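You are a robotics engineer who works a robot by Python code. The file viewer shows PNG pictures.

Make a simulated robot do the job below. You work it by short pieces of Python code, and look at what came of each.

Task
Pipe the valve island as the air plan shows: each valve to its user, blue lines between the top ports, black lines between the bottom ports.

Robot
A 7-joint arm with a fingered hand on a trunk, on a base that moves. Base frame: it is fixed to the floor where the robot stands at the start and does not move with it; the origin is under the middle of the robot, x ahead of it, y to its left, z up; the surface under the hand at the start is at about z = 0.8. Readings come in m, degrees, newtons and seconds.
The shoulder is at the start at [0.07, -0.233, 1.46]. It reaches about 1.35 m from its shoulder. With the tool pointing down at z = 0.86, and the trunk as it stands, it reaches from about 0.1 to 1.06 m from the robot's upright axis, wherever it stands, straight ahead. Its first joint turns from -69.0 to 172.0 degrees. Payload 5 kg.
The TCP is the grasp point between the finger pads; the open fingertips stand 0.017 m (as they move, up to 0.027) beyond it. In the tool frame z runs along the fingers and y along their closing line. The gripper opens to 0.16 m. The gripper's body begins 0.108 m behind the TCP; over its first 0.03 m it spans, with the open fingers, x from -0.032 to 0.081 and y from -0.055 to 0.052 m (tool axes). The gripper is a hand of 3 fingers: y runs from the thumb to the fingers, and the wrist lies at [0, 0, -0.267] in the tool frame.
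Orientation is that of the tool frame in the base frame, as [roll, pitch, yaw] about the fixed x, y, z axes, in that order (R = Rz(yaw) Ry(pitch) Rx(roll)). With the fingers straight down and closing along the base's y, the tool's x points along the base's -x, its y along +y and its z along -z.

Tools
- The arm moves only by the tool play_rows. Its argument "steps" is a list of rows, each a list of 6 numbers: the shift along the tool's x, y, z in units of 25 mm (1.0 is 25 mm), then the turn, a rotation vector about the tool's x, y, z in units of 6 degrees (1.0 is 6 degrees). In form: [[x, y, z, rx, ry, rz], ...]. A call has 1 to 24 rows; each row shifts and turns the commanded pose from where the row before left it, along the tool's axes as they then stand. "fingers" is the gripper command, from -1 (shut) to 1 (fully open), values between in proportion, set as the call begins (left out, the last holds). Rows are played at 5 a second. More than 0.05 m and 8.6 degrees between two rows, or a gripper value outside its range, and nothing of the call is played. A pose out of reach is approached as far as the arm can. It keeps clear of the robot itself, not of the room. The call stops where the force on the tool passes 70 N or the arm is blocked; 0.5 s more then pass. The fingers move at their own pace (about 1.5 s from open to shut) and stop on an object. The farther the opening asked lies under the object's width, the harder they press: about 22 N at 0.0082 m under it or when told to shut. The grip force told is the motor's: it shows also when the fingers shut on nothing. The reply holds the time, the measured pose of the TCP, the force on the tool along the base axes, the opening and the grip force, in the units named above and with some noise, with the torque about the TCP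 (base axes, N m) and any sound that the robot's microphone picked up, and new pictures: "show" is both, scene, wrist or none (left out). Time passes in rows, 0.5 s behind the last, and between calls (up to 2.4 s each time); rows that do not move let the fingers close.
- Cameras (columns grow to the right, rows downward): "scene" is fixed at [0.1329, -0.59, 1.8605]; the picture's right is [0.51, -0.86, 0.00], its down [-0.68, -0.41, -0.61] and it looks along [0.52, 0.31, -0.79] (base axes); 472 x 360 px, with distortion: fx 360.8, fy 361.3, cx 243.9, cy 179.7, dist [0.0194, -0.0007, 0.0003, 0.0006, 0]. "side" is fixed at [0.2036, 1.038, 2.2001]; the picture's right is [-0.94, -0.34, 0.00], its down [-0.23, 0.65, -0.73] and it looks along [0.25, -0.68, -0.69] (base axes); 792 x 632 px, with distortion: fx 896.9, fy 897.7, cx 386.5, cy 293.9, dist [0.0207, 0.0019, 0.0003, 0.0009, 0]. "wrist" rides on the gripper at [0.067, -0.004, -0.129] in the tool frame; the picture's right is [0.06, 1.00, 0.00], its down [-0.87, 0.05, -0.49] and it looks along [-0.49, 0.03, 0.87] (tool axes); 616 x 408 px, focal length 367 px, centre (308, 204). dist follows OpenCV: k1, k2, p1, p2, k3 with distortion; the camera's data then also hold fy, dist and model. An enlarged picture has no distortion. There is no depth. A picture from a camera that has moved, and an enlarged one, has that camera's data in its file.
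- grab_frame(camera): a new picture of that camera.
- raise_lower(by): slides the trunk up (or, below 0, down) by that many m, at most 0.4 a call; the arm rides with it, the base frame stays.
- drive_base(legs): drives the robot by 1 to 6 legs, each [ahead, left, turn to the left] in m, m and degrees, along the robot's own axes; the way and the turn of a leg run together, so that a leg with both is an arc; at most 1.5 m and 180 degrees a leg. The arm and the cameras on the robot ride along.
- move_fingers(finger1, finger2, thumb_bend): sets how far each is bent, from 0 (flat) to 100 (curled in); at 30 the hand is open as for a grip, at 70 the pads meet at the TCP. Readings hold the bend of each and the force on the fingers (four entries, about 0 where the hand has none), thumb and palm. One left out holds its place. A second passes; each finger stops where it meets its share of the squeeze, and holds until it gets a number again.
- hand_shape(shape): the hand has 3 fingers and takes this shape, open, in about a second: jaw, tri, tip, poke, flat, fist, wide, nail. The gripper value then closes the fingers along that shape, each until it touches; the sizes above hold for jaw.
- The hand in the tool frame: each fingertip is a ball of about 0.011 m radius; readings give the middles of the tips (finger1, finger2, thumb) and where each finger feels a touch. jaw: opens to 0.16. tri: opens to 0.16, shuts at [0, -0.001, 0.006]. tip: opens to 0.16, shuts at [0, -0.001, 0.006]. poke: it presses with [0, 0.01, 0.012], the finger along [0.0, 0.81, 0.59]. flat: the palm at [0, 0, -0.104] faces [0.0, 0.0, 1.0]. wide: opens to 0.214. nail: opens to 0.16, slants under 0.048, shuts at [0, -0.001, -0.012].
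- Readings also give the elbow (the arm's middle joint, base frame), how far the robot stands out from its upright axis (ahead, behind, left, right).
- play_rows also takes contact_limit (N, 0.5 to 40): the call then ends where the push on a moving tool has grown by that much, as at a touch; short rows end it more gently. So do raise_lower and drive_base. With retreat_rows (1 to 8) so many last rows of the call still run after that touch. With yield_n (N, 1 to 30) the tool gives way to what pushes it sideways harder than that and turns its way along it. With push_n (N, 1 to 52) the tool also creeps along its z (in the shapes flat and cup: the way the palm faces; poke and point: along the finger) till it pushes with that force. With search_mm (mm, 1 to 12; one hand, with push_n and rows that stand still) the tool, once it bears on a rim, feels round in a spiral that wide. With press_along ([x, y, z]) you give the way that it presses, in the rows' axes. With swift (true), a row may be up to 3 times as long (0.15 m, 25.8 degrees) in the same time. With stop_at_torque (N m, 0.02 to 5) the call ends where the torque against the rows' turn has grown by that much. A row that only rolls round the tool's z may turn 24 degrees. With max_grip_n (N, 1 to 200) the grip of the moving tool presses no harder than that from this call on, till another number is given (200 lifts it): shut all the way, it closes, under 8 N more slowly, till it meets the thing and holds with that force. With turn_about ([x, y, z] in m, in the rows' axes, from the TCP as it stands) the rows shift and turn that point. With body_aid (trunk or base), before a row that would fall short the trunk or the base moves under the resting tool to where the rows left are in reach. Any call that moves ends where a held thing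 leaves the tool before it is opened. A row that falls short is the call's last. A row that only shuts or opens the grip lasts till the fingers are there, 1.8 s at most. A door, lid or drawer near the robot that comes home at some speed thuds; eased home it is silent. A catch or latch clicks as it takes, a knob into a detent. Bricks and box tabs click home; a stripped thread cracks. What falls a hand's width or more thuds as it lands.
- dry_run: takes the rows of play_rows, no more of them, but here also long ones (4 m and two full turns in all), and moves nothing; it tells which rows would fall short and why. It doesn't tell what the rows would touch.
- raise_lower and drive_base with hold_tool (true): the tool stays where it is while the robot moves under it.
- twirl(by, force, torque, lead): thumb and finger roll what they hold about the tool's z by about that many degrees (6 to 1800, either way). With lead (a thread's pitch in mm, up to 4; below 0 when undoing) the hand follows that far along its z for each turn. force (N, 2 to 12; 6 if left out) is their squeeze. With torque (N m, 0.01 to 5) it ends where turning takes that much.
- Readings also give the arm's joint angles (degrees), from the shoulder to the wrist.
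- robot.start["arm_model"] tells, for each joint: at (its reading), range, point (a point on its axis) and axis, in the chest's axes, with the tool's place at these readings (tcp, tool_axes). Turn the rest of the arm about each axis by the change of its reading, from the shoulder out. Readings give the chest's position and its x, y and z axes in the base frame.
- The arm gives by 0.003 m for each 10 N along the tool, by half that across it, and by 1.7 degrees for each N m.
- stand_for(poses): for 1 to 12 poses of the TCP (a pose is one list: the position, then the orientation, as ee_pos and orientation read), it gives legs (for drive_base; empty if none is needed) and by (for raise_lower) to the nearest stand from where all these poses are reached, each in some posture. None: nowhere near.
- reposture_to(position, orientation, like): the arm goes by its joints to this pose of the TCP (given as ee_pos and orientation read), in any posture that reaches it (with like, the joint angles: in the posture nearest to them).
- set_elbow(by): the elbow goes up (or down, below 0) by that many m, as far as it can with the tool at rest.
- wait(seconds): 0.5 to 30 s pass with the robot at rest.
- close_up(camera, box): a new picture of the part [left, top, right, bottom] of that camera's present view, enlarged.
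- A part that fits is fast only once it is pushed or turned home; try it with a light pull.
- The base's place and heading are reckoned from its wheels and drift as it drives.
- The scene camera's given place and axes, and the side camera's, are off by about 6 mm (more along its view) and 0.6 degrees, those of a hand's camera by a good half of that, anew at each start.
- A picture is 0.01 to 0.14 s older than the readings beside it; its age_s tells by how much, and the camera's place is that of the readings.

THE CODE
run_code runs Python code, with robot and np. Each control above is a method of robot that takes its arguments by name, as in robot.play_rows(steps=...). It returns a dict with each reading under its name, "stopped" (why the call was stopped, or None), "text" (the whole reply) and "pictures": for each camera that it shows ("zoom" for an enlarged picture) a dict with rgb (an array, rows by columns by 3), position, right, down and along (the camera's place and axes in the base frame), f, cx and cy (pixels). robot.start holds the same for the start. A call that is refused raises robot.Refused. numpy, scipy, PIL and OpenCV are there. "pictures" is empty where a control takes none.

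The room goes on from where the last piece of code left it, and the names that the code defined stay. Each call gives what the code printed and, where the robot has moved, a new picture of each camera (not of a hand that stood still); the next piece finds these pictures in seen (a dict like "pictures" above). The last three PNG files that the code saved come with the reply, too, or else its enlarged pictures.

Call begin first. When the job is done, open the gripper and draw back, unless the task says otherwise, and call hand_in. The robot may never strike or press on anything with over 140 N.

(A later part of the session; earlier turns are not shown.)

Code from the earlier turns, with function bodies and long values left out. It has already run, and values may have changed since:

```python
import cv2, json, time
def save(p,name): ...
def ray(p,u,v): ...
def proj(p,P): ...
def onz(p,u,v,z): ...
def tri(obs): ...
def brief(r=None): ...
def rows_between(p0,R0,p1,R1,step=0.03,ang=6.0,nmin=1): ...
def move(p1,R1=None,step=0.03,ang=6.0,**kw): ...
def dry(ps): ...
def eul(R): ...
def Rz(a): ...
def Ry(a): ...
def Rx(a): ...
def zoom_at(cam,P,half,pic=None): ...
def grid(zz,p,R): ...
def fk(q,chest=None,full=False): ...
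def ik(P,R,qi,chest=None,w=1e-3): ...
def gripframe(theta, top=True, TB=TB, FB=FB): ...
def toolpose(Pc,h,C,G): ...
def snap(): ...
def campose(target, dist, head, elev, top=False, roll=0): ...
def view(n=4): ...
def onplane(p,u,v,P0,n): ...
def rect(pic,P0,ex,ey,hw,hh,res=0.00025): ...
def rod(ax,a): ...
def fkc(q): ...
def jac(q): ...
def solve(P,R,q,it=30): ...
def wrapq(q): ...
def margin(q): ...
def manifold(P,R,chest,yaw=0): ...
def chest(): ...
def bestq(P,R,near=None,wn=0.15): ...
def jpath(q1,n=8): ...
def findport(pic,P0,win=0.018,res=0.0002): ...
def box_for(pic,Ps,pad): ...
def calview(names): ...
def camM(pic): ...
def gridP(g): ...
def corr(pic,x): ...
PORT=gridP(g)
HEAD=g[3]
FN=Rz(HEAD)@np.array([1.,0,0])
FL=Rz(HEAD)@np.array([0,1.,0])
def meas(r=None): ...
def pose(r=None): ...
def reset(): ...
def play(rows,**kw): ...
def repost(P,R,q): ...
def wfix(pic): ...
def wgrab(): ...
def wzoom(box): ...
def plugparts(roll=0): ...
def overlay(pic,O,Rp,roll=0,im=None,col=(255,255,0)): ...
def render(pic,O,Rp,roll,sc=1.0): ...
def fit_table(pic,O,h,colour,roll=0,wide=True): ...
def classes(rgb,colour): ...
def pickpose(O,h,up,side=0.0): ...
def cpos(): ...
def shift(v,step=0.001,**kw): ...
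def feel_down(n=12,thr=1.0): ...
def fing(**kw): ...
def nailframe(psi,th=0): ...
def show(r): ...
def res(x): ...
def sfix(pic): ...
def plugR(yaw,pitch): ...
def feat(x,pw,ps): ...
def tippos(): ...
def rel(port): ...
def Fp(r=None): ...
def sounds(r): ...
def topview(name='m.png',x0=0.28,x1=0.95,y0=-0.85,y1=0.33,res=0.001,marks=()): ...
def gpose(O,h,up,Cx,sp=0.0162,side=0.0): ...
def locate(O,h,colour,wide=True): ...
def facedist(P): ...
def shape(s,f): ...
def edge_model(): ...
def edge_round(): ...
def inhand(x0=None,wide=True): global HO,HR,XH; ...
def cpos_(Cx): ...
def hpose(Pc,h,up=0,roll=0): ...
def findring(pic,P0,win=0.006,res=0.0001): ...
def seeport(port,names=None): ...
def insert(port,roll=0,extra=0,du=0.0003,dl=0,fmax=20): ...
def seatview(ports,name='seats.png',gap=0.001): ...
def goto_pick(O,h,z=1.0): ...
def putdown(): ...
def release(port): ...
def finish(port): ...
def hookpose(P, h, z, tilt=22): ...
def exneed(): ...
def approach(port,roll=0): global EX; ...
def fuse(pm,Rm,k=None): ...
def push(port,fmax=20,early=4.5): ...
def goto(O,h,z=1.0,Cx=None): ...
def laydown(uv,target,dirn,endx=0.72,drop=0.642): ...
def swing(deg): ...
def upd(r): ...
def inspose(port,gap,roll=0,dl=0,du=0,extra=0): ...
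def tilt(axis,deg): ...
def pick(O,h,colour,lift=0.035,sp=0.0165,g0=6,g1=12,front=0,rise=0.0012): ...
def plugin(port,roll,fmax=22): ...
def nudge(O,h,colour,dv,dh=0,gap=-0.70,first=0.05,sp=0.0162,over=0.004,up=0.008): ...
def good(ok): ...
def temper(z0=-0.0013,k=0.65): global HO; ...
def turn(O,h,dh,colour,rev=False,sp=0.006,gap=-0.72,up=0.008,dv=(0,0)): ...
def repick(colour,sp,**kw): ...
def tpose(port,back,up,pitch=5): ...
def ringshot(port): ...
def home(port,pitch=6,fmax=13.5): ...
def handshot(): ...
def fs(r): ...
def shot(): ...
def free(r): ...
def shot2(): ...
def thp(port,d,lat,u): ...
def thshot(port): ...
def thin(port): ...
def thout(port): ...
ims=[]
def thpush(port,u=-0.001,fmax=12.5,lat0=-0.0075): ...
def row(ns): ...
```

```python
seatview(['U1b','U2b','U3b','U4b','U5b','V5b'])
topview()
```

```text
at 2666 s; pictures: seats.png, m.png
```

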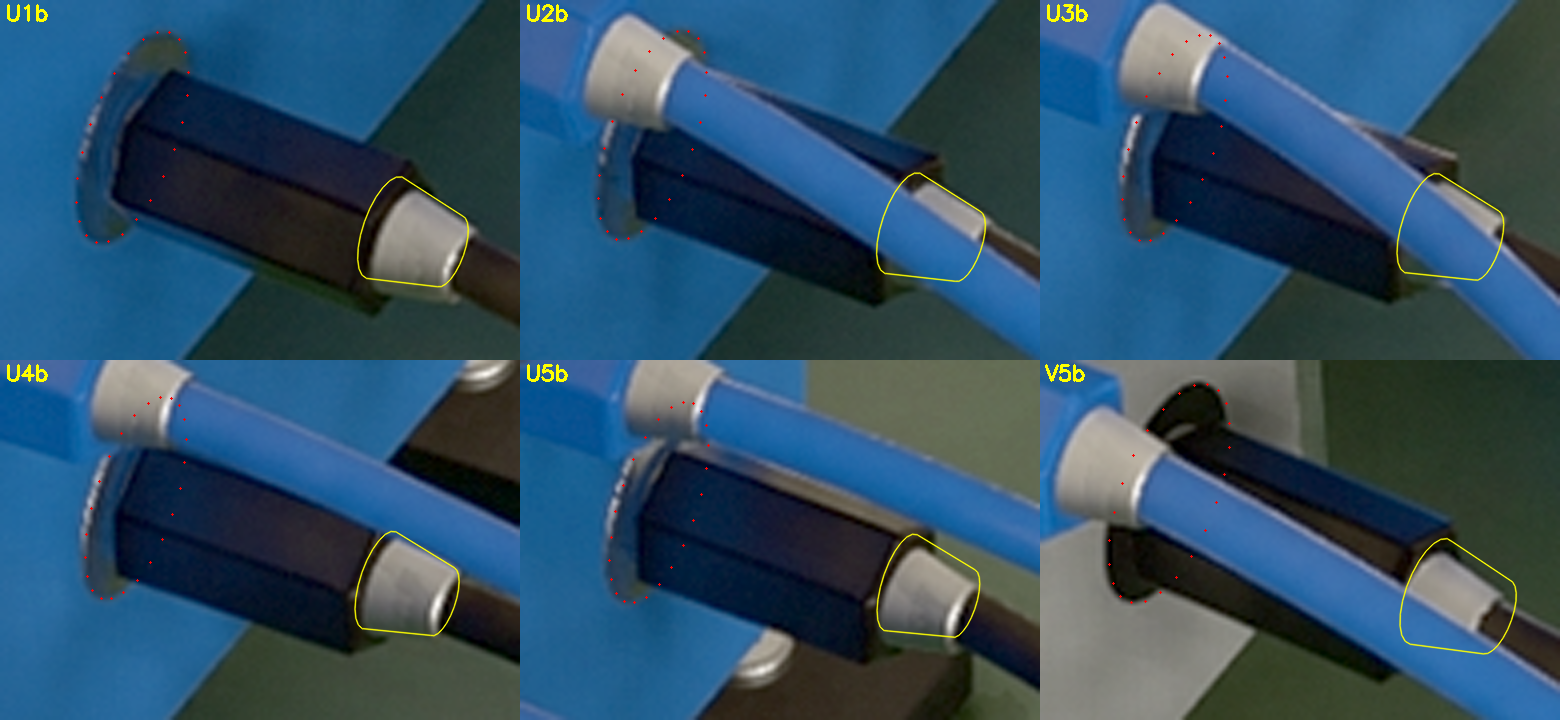

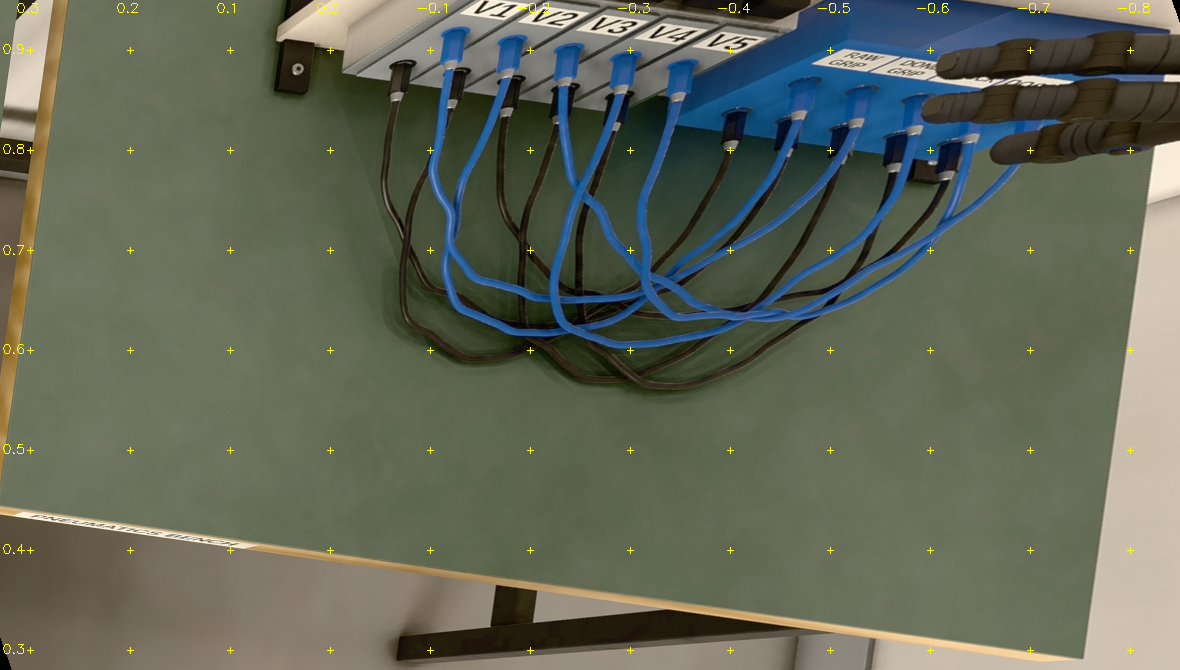

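```python
row(['U1b','U2b','U3b'])
```

```text
U1b True 41:-3,-2,2 40:-5,-2,1 39:-6,-3,2 38:-6,-3,2 37:-6,-3,2 36:-7,-2,1 35:-9,-3,2 34:-10,-3,1 33:-11,-4,2 32:-12,-4,1 31:-13,-4,2 [0.0, 0.1, 0.1, 0.1, 7.0, 0.0] [None, None, [-0.0069, -0.091, 0.0095]]
U2b True 41:-4,-2,-0 40:-6,-3,1 39:-7,-2,0 38:-6,-4,1 37:-7,-3,1 36:-6,-2,1 35:-8,-2,2 34:-9,-4,1 33:-9,-3,1 32:-12,-4,2 31:-13,-5,2 [0.0, 0.0, 0.1, 0.0, 3.5, 0.1] [None, None, [-0.0093, -0.0885, 0.0089]]
U3b True 41:-3,-2,2 40:-5,-2,2 39:-7,-2,2 38:-7,-2,1 37:-8,-3,3 36:-9,-2,0 35:-10,-2,2 34:-11,-4,2 33:-12,-4,2 32:-14,-4,1 [0.0, 0.0, 0.0, 0.0, 0.0, 0.0] None
at 2735 s; pictures: scene, wrist, side, seats.png, a.png
```

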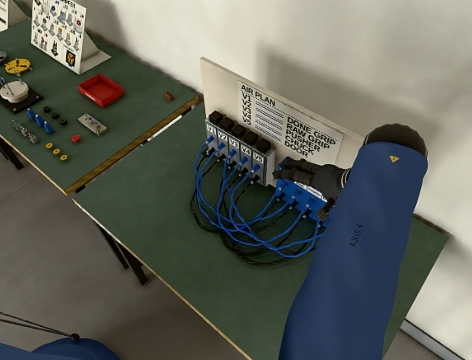

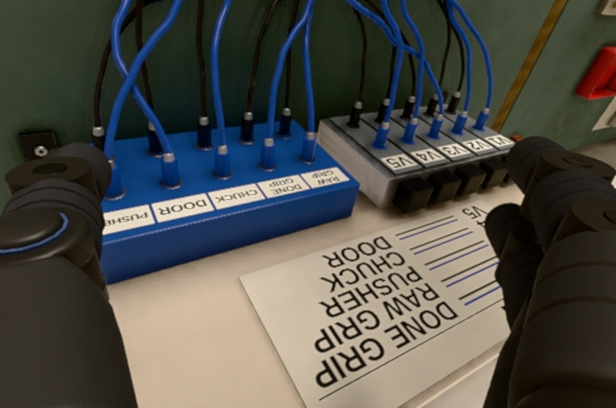

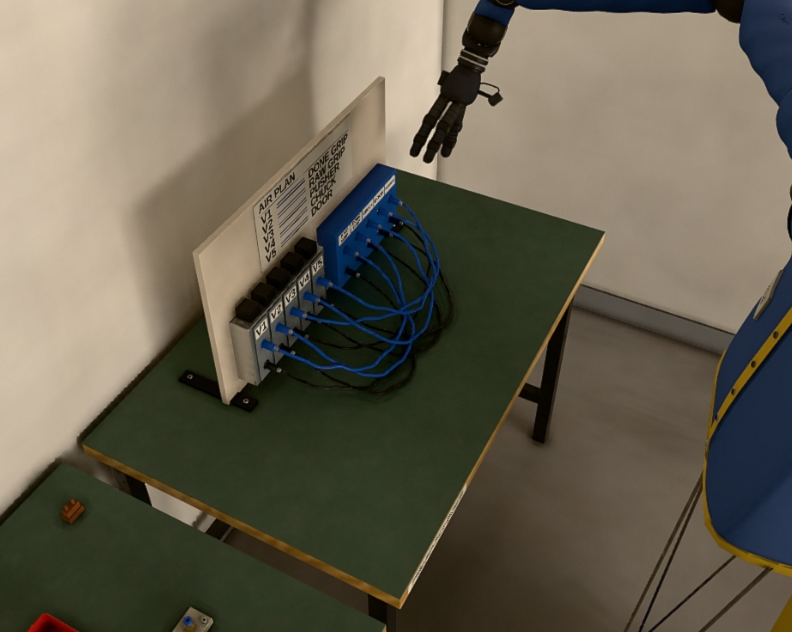

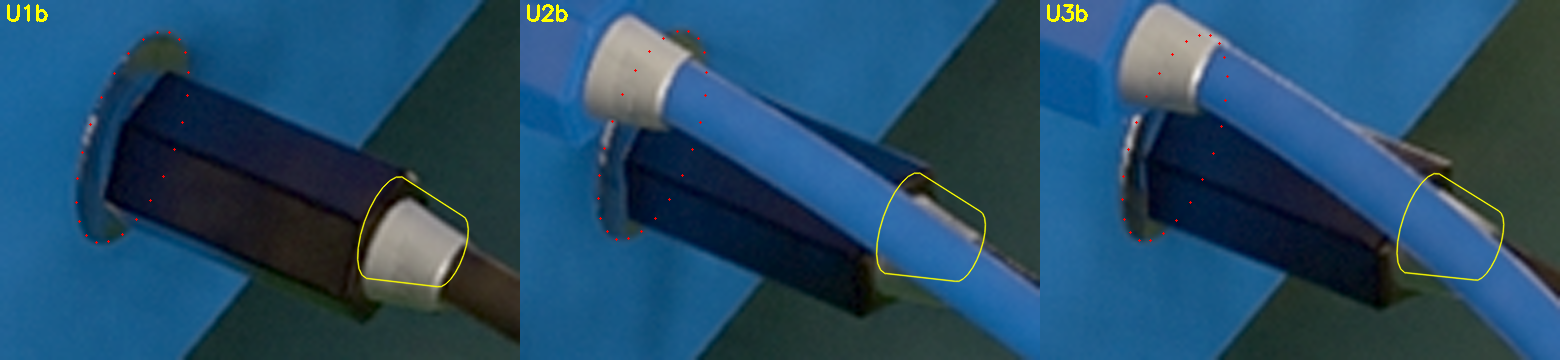

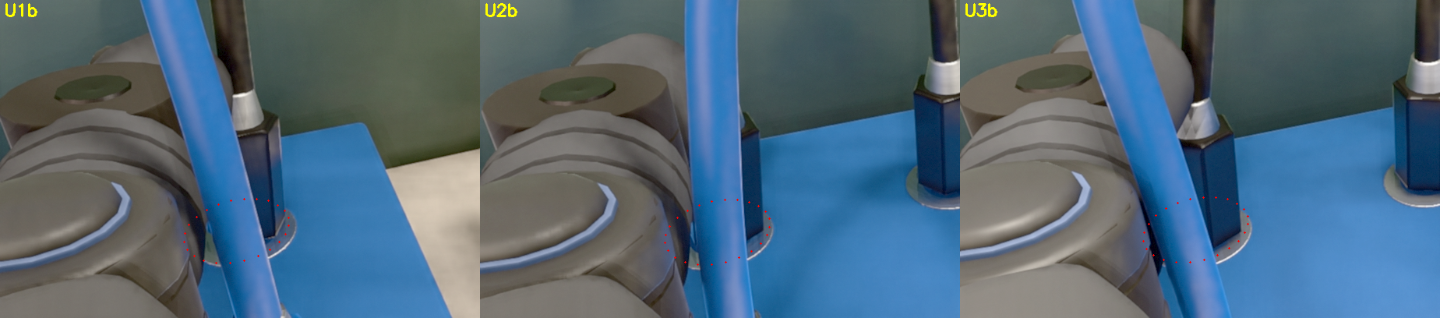

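```python
row(['U4b','U5b'])
```

```text
U4b True 41:-3,-3,1 40:-4,-1,2 39:-6,-2,2 38:-5,-3,1 37:-5,-3,3 36:-6,-4,0 35:-6,-3,1 34:-8,-4,2 33:-8,-4,2 32:-10,-4,4 31:-10,-2,2 30:-10,-3,1 29:-12,-4,1 28:-13,-5,2 [0.0, 0.1, 0.0, 0.0, 7.6, 0.0] [None, None, [-0.0075, -0.0891, 0.0085]]
U5b True 41:-5,-2,1 40:-4,-3,-1 39:-5,-1,2 38:-5,-3,0 37:-5,-2,0 36:-6,-2,1 35:-8,-3,1 34:-9,-4,1 33:-9,-3,0 32:-11,-4,1 31:-12,-4,1 30:-13,-4,1 [0.0, 0.1, 0.0, 0.0, 6.7, 0.0] [None, None, [-0.0088, -0.0877, 0.007]]
at 2785 s; pictures: scene, wrist, side, seats.png, a.png
```

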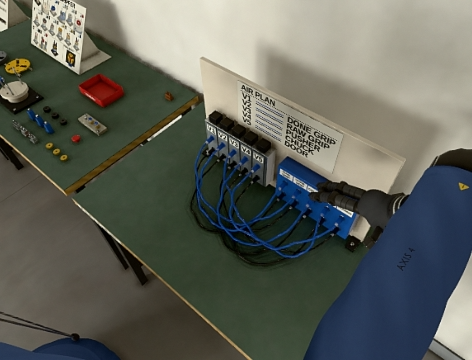

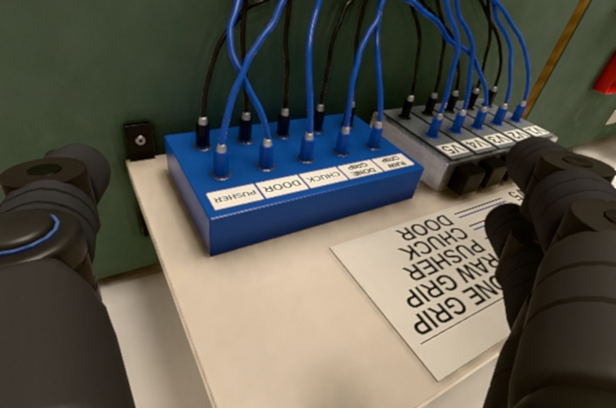

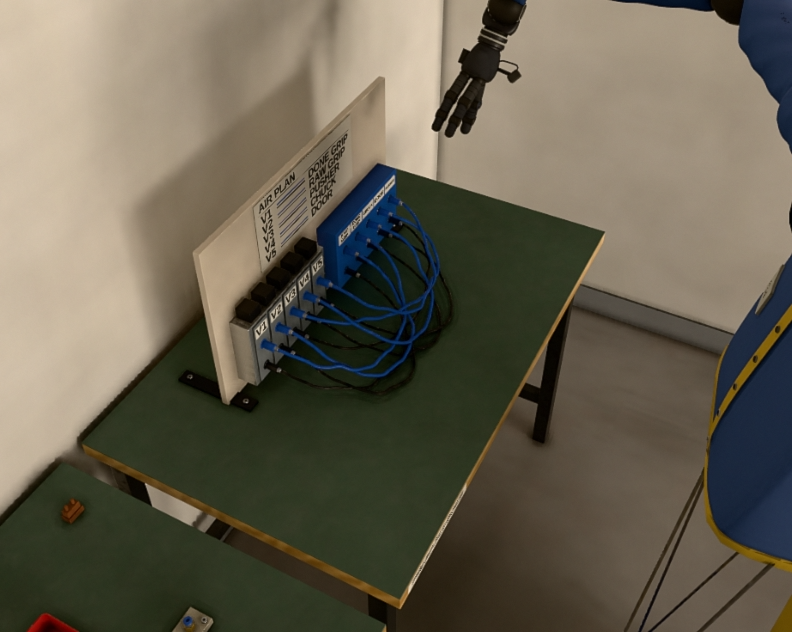

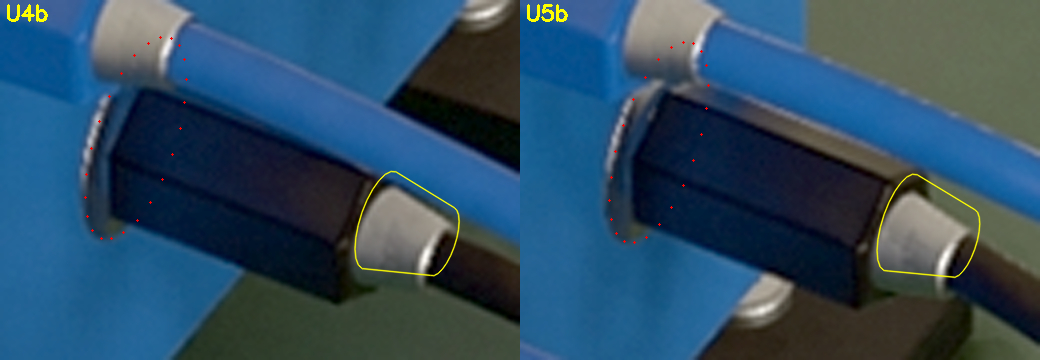

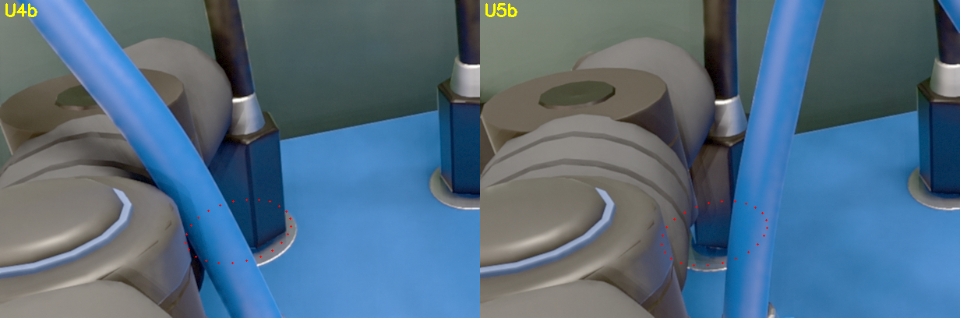

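```python
p,R=pose();print(p)
r=move(p+np.array([-0.08,0.03,0.06]),step=0.03)
r=move(*hpose([0.48,-0.60,1.16],HEAD,0,0),step=0.03)
print(r['text'])
r=robot.wait(seconds=10);print(r['text'])
print(list(PORT.keys()))
names=list(PORT.keys())
seatview([n for n in names if n.startswith('V')],'sv.png')
seatview([n for n in names if n.startswith('U')],'su.png')
z=robot.close_up(camera='scene',box=[180,70,370,275])['pictures']['zoom'];save((255*(z['rgb']/255.)**0.7).astype(np.uint8),'z.png')
```

```text
[ 0.6329 -0.5622  1.146 ]
t: 2788.8
ee_pos: [0.4736, -0.5994, 1.148]
orientation: [179.8, -0.2, 171.5]
ft_force: [0.1, -0.8, 0.1]
ft_torque: [-0.01, -0.04, -0.02]
finger_gap: 0.158
grasp_force: 0.0
shape: jaw
bend: [30.0, 30.0, 30.0]
finger forces: [0.0, 0.0, 0.0, 0.0, 0.1, 0.0]
fingertips: [[0.0147, 0.0901, 0.0061], [-0.015, 0.0903, 0.0053], [0.0002, -0.093, 0.0046]]
joint angles: [124.0, 83.1, -128.8, 96.0, -84.6, 3.2, 20.4]
elbow: [0.0459, -0.6336, 1.5523]
joints allow a turn about the tool's z of: [150.0, -190.0]
trunk travel left (down, up): [-0.889, 0.051]
robot x, y, heading: [-0.1194, 0.1555, 0.0]
stands out: [0.644, 0.28, 0.28, 0.872]
chest position: [-0.1145, 0.143, 1.5177]
chest axes: [[1.0, 0.0024, -0.0029], [-0.0023, 1.0, 0.0067], [0.0029, -0.0067, 1.0]]
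t: 2798.8
ee_pos: [0.4737, -0.5992, 1.1476]
orientation: [179.8, -0.3, 171.6]
ft_force: [-1.0, 0.5, 0.5]
mean force: [-0.01, 0.01, 0.06]
ft_torque: [-0.01, -0.01, 0.03]
finger_gap: 0.158
grasp_force: 0.1
shape: jaw
bend: [30.0, 30.0, 30.0]
finger forces: [0.1, 0.0, 0.0, 0.0, 0.0, 0.1]
fingertips: [[0.0147, 0.0901, 0.0061], [-0.015, 0.0903, 0.0053], [0.0002, -0.093, 0.0046]]
joint angles: [123.8, 83.0, -128.6, 96.0, -84.6, 3.2, 20.4]
elbow: [0.048, -0.6339, 1.5519]
trunk travel left (down, up): [-0.909, 0.031]
robot x, y, heading: [-0.1194, 0.1555, 0.0]
stands out: [0.645, 0.28, 0.28, 0.872]
chest position: [-0.1147, 0.1429, 1.5177]
chest axes: [[1.0, 0.0024, -0.0027], [-0.0024, 1.0, 0.0067], [0.0027, -0.0067, 1.0]]
['U1t', 'V1t', 'U1b', 'V1b', 'U2t', 'V2t', 'U2b', 'V2b', 'U3t', 'V3t', 'U3b', 'V3b', 'U4t', 'V4t', 'U4b', 'V4b', 'U5t', 'V5t', 'U5b', 'V5b']
at 2799 s; pictures: scene, wrist, side, sv.png, su.png, z.png
```

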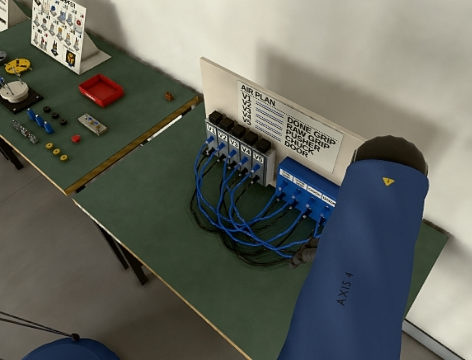

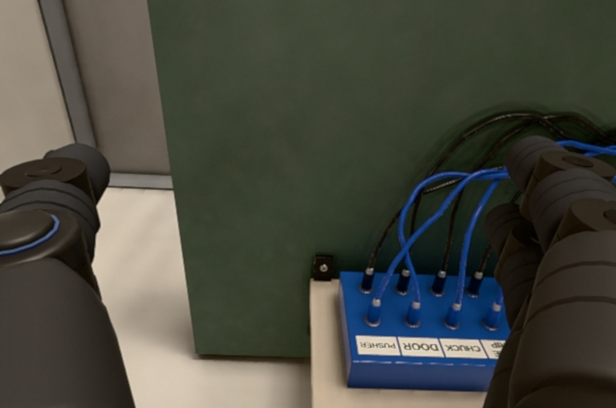

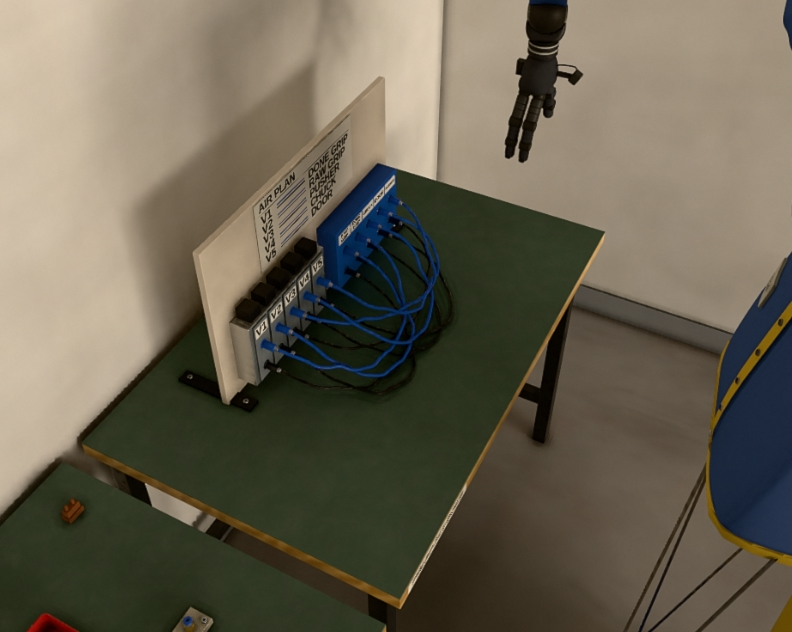

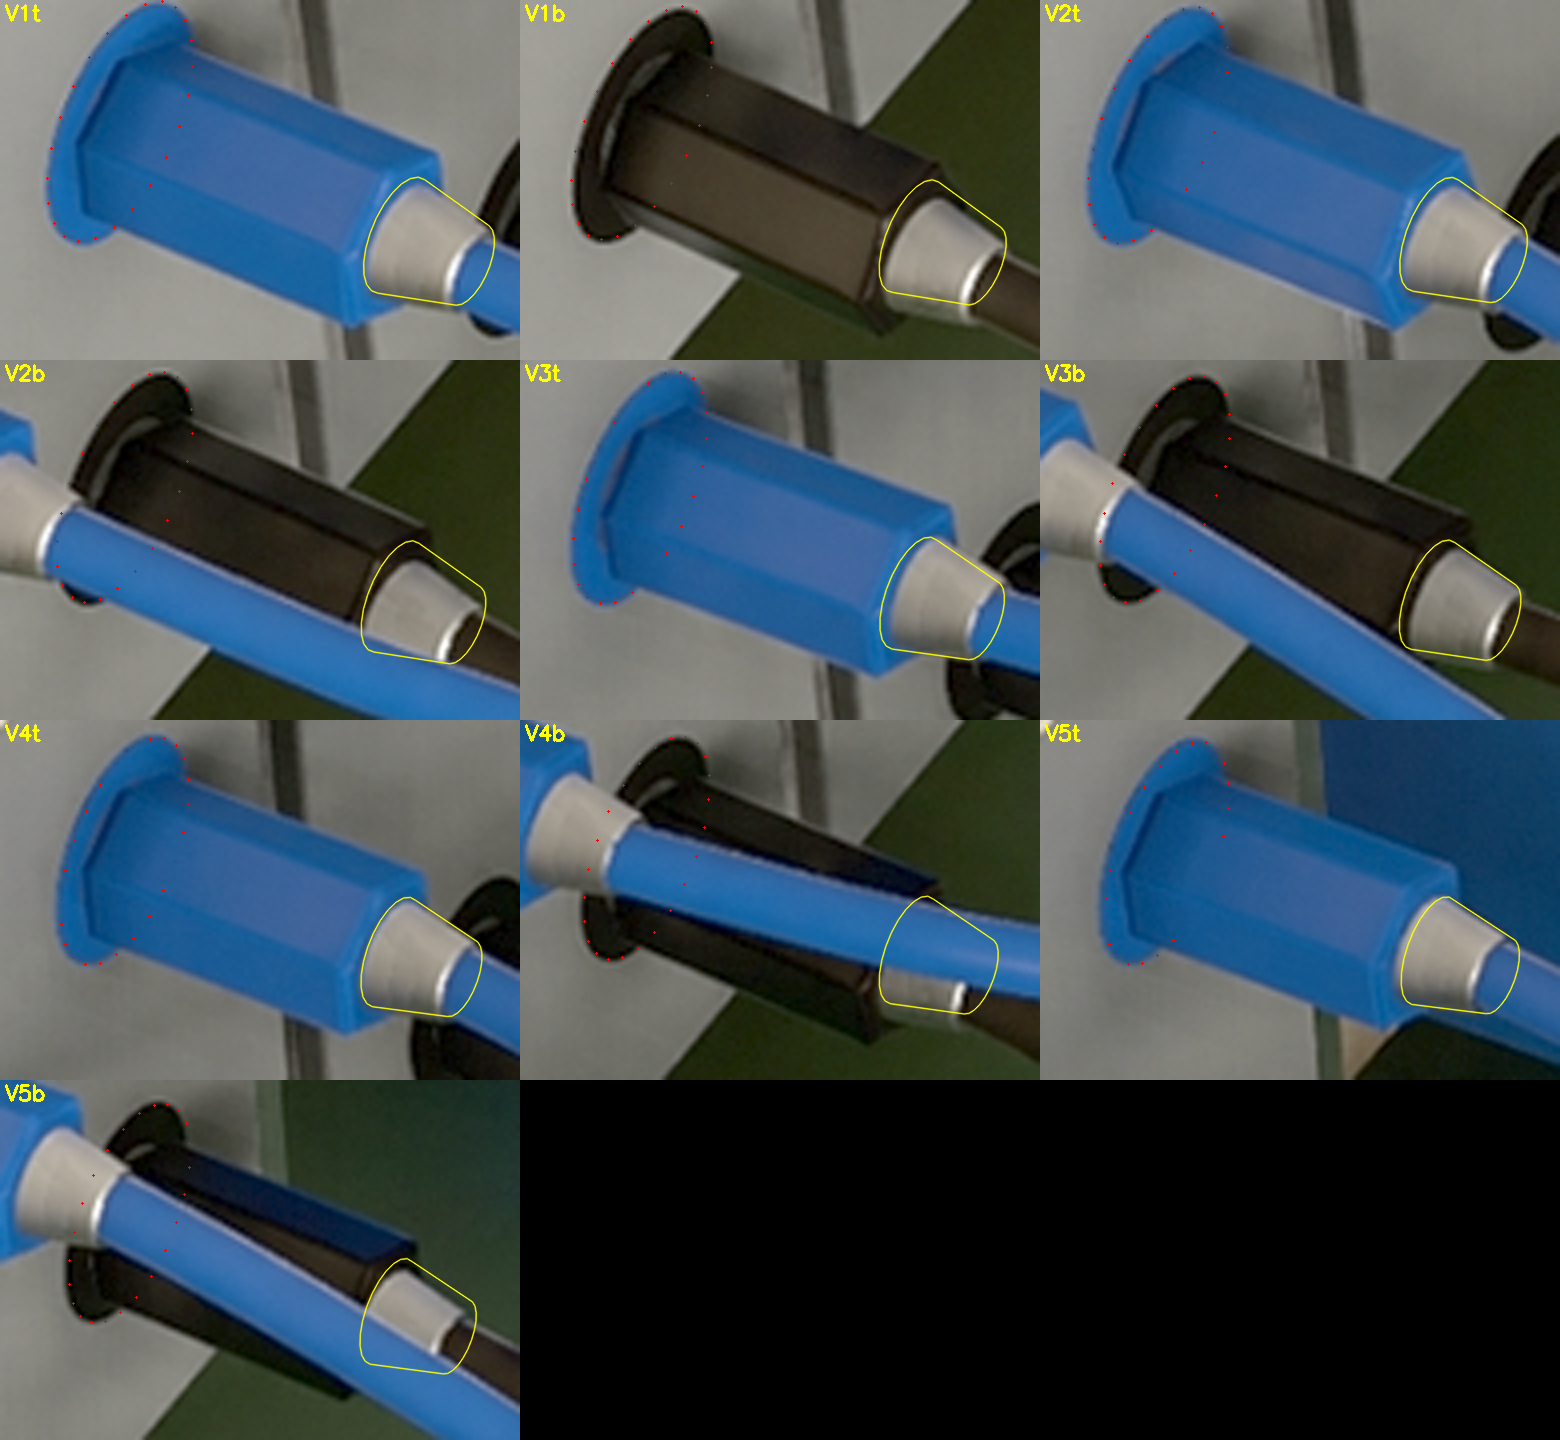

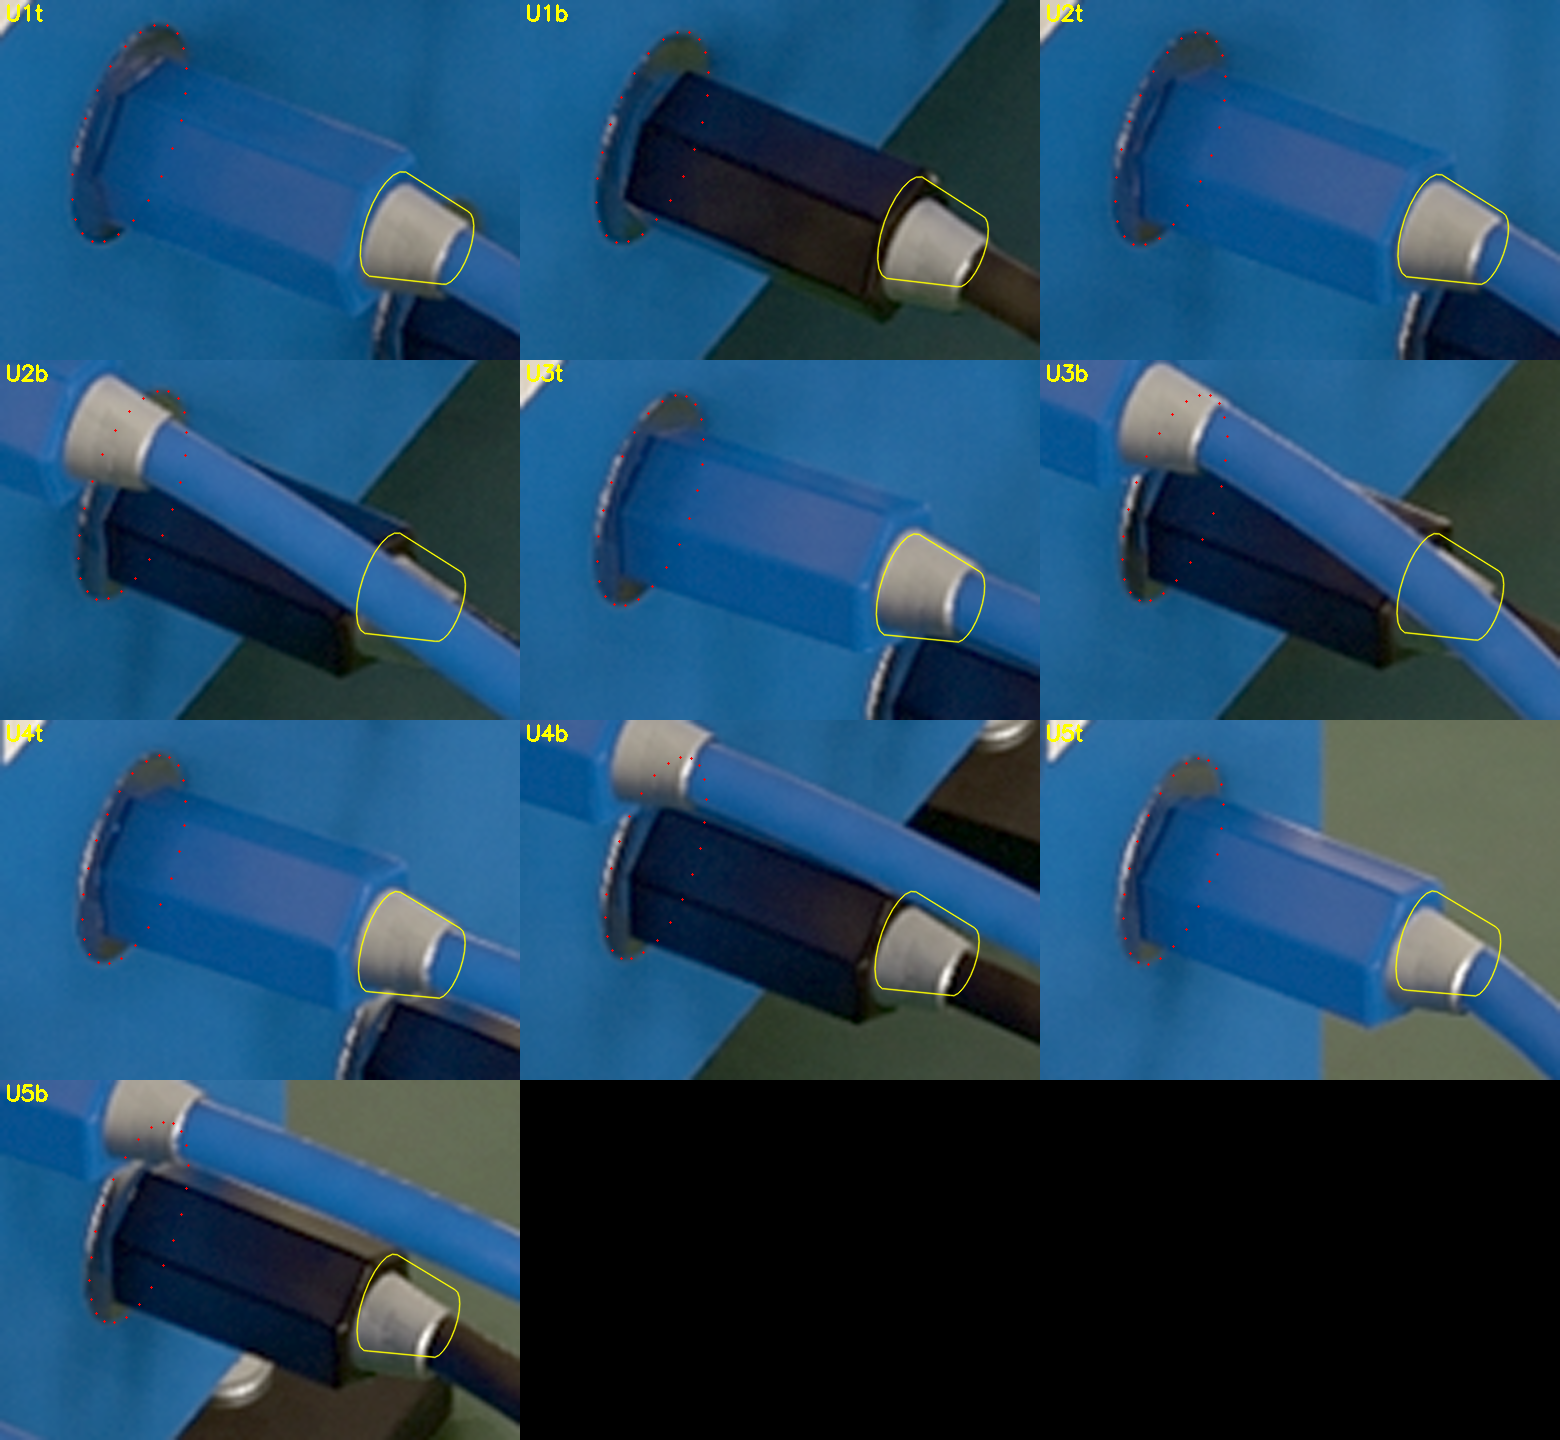

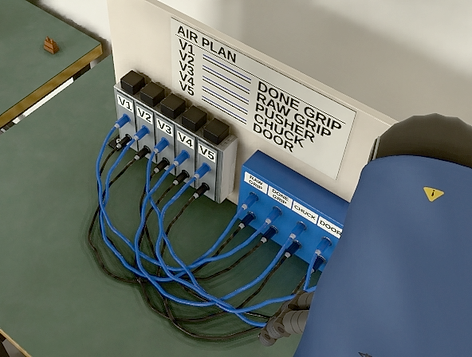

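```python
topview('m.png',x0=0.52,x1=0.98,y0=-0.78,y1=0.0,res=0.0005)
z=robot.close_up(camera='side',box=[235,110,470,400])['pictures']['zoom'];save((255*(z['rgb']/255.)**0.65).astype(np.uint8),'z.png')
```

```text
at 2799 s; pictures: m.png, z.png
```

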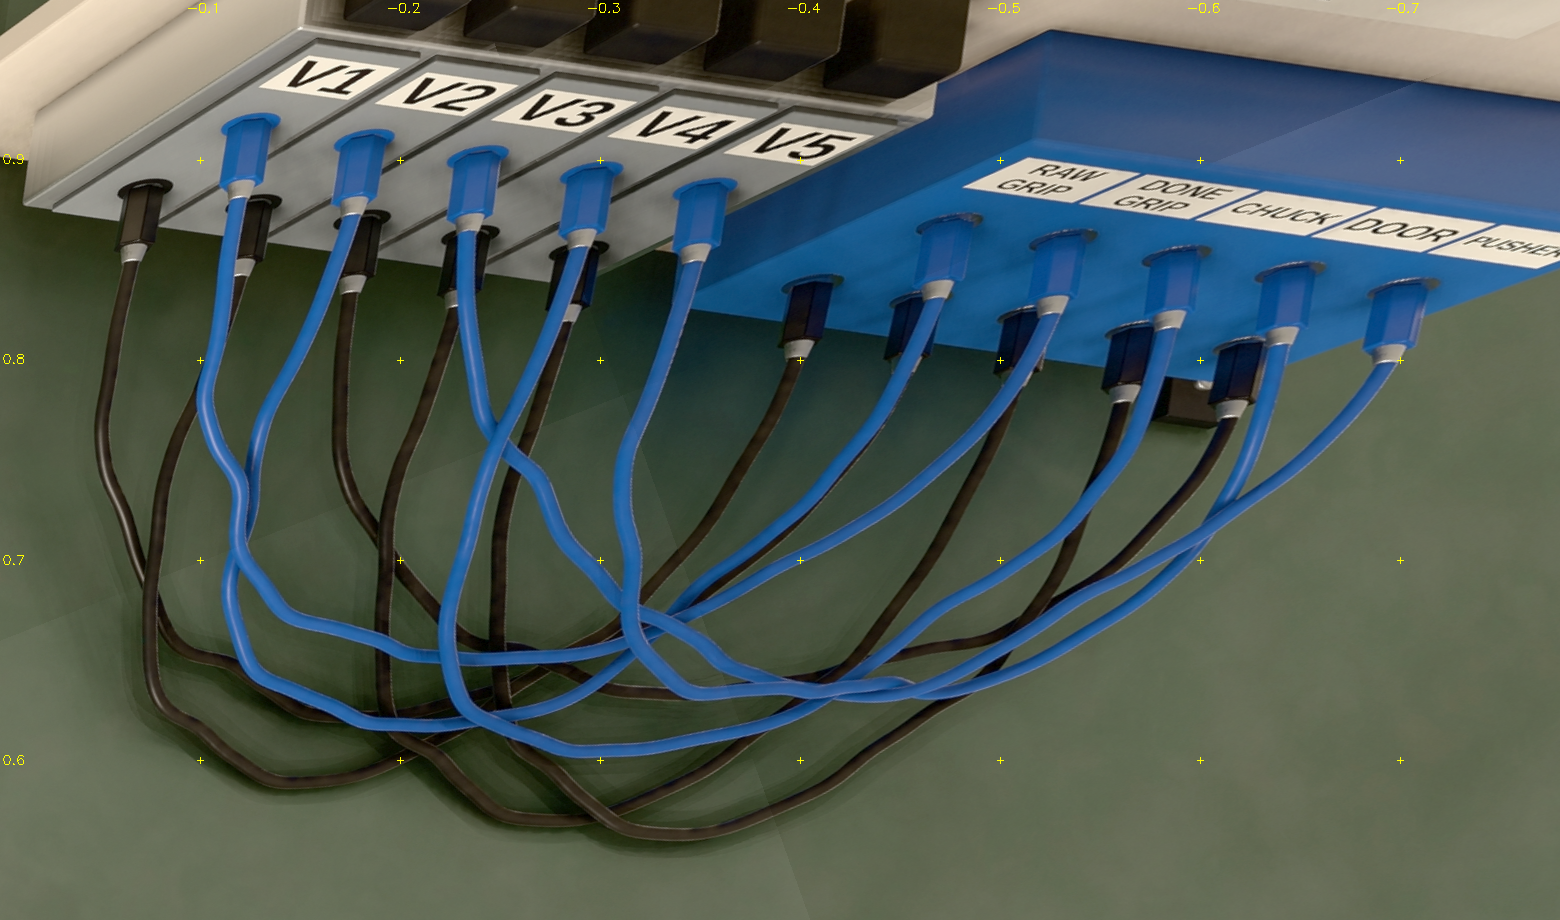

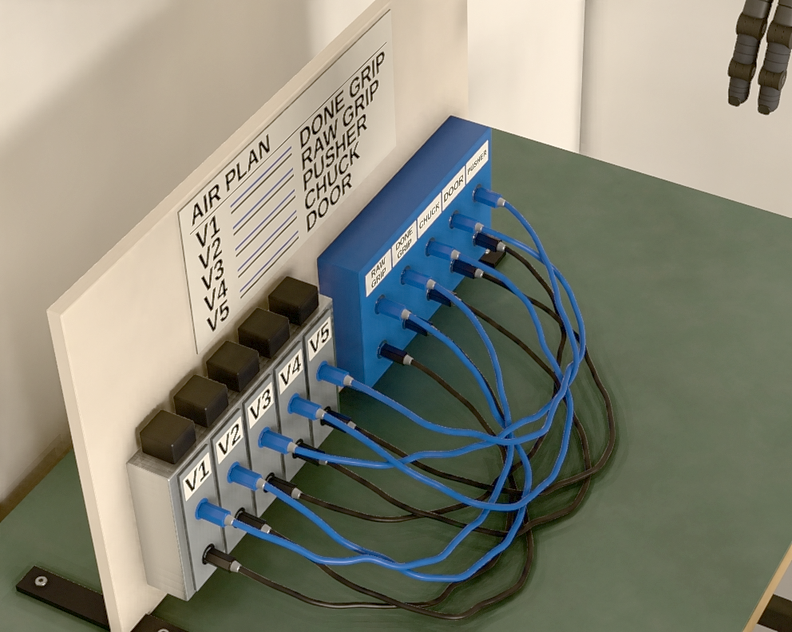

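Request:
hand_in()

```text
Handed in.
```

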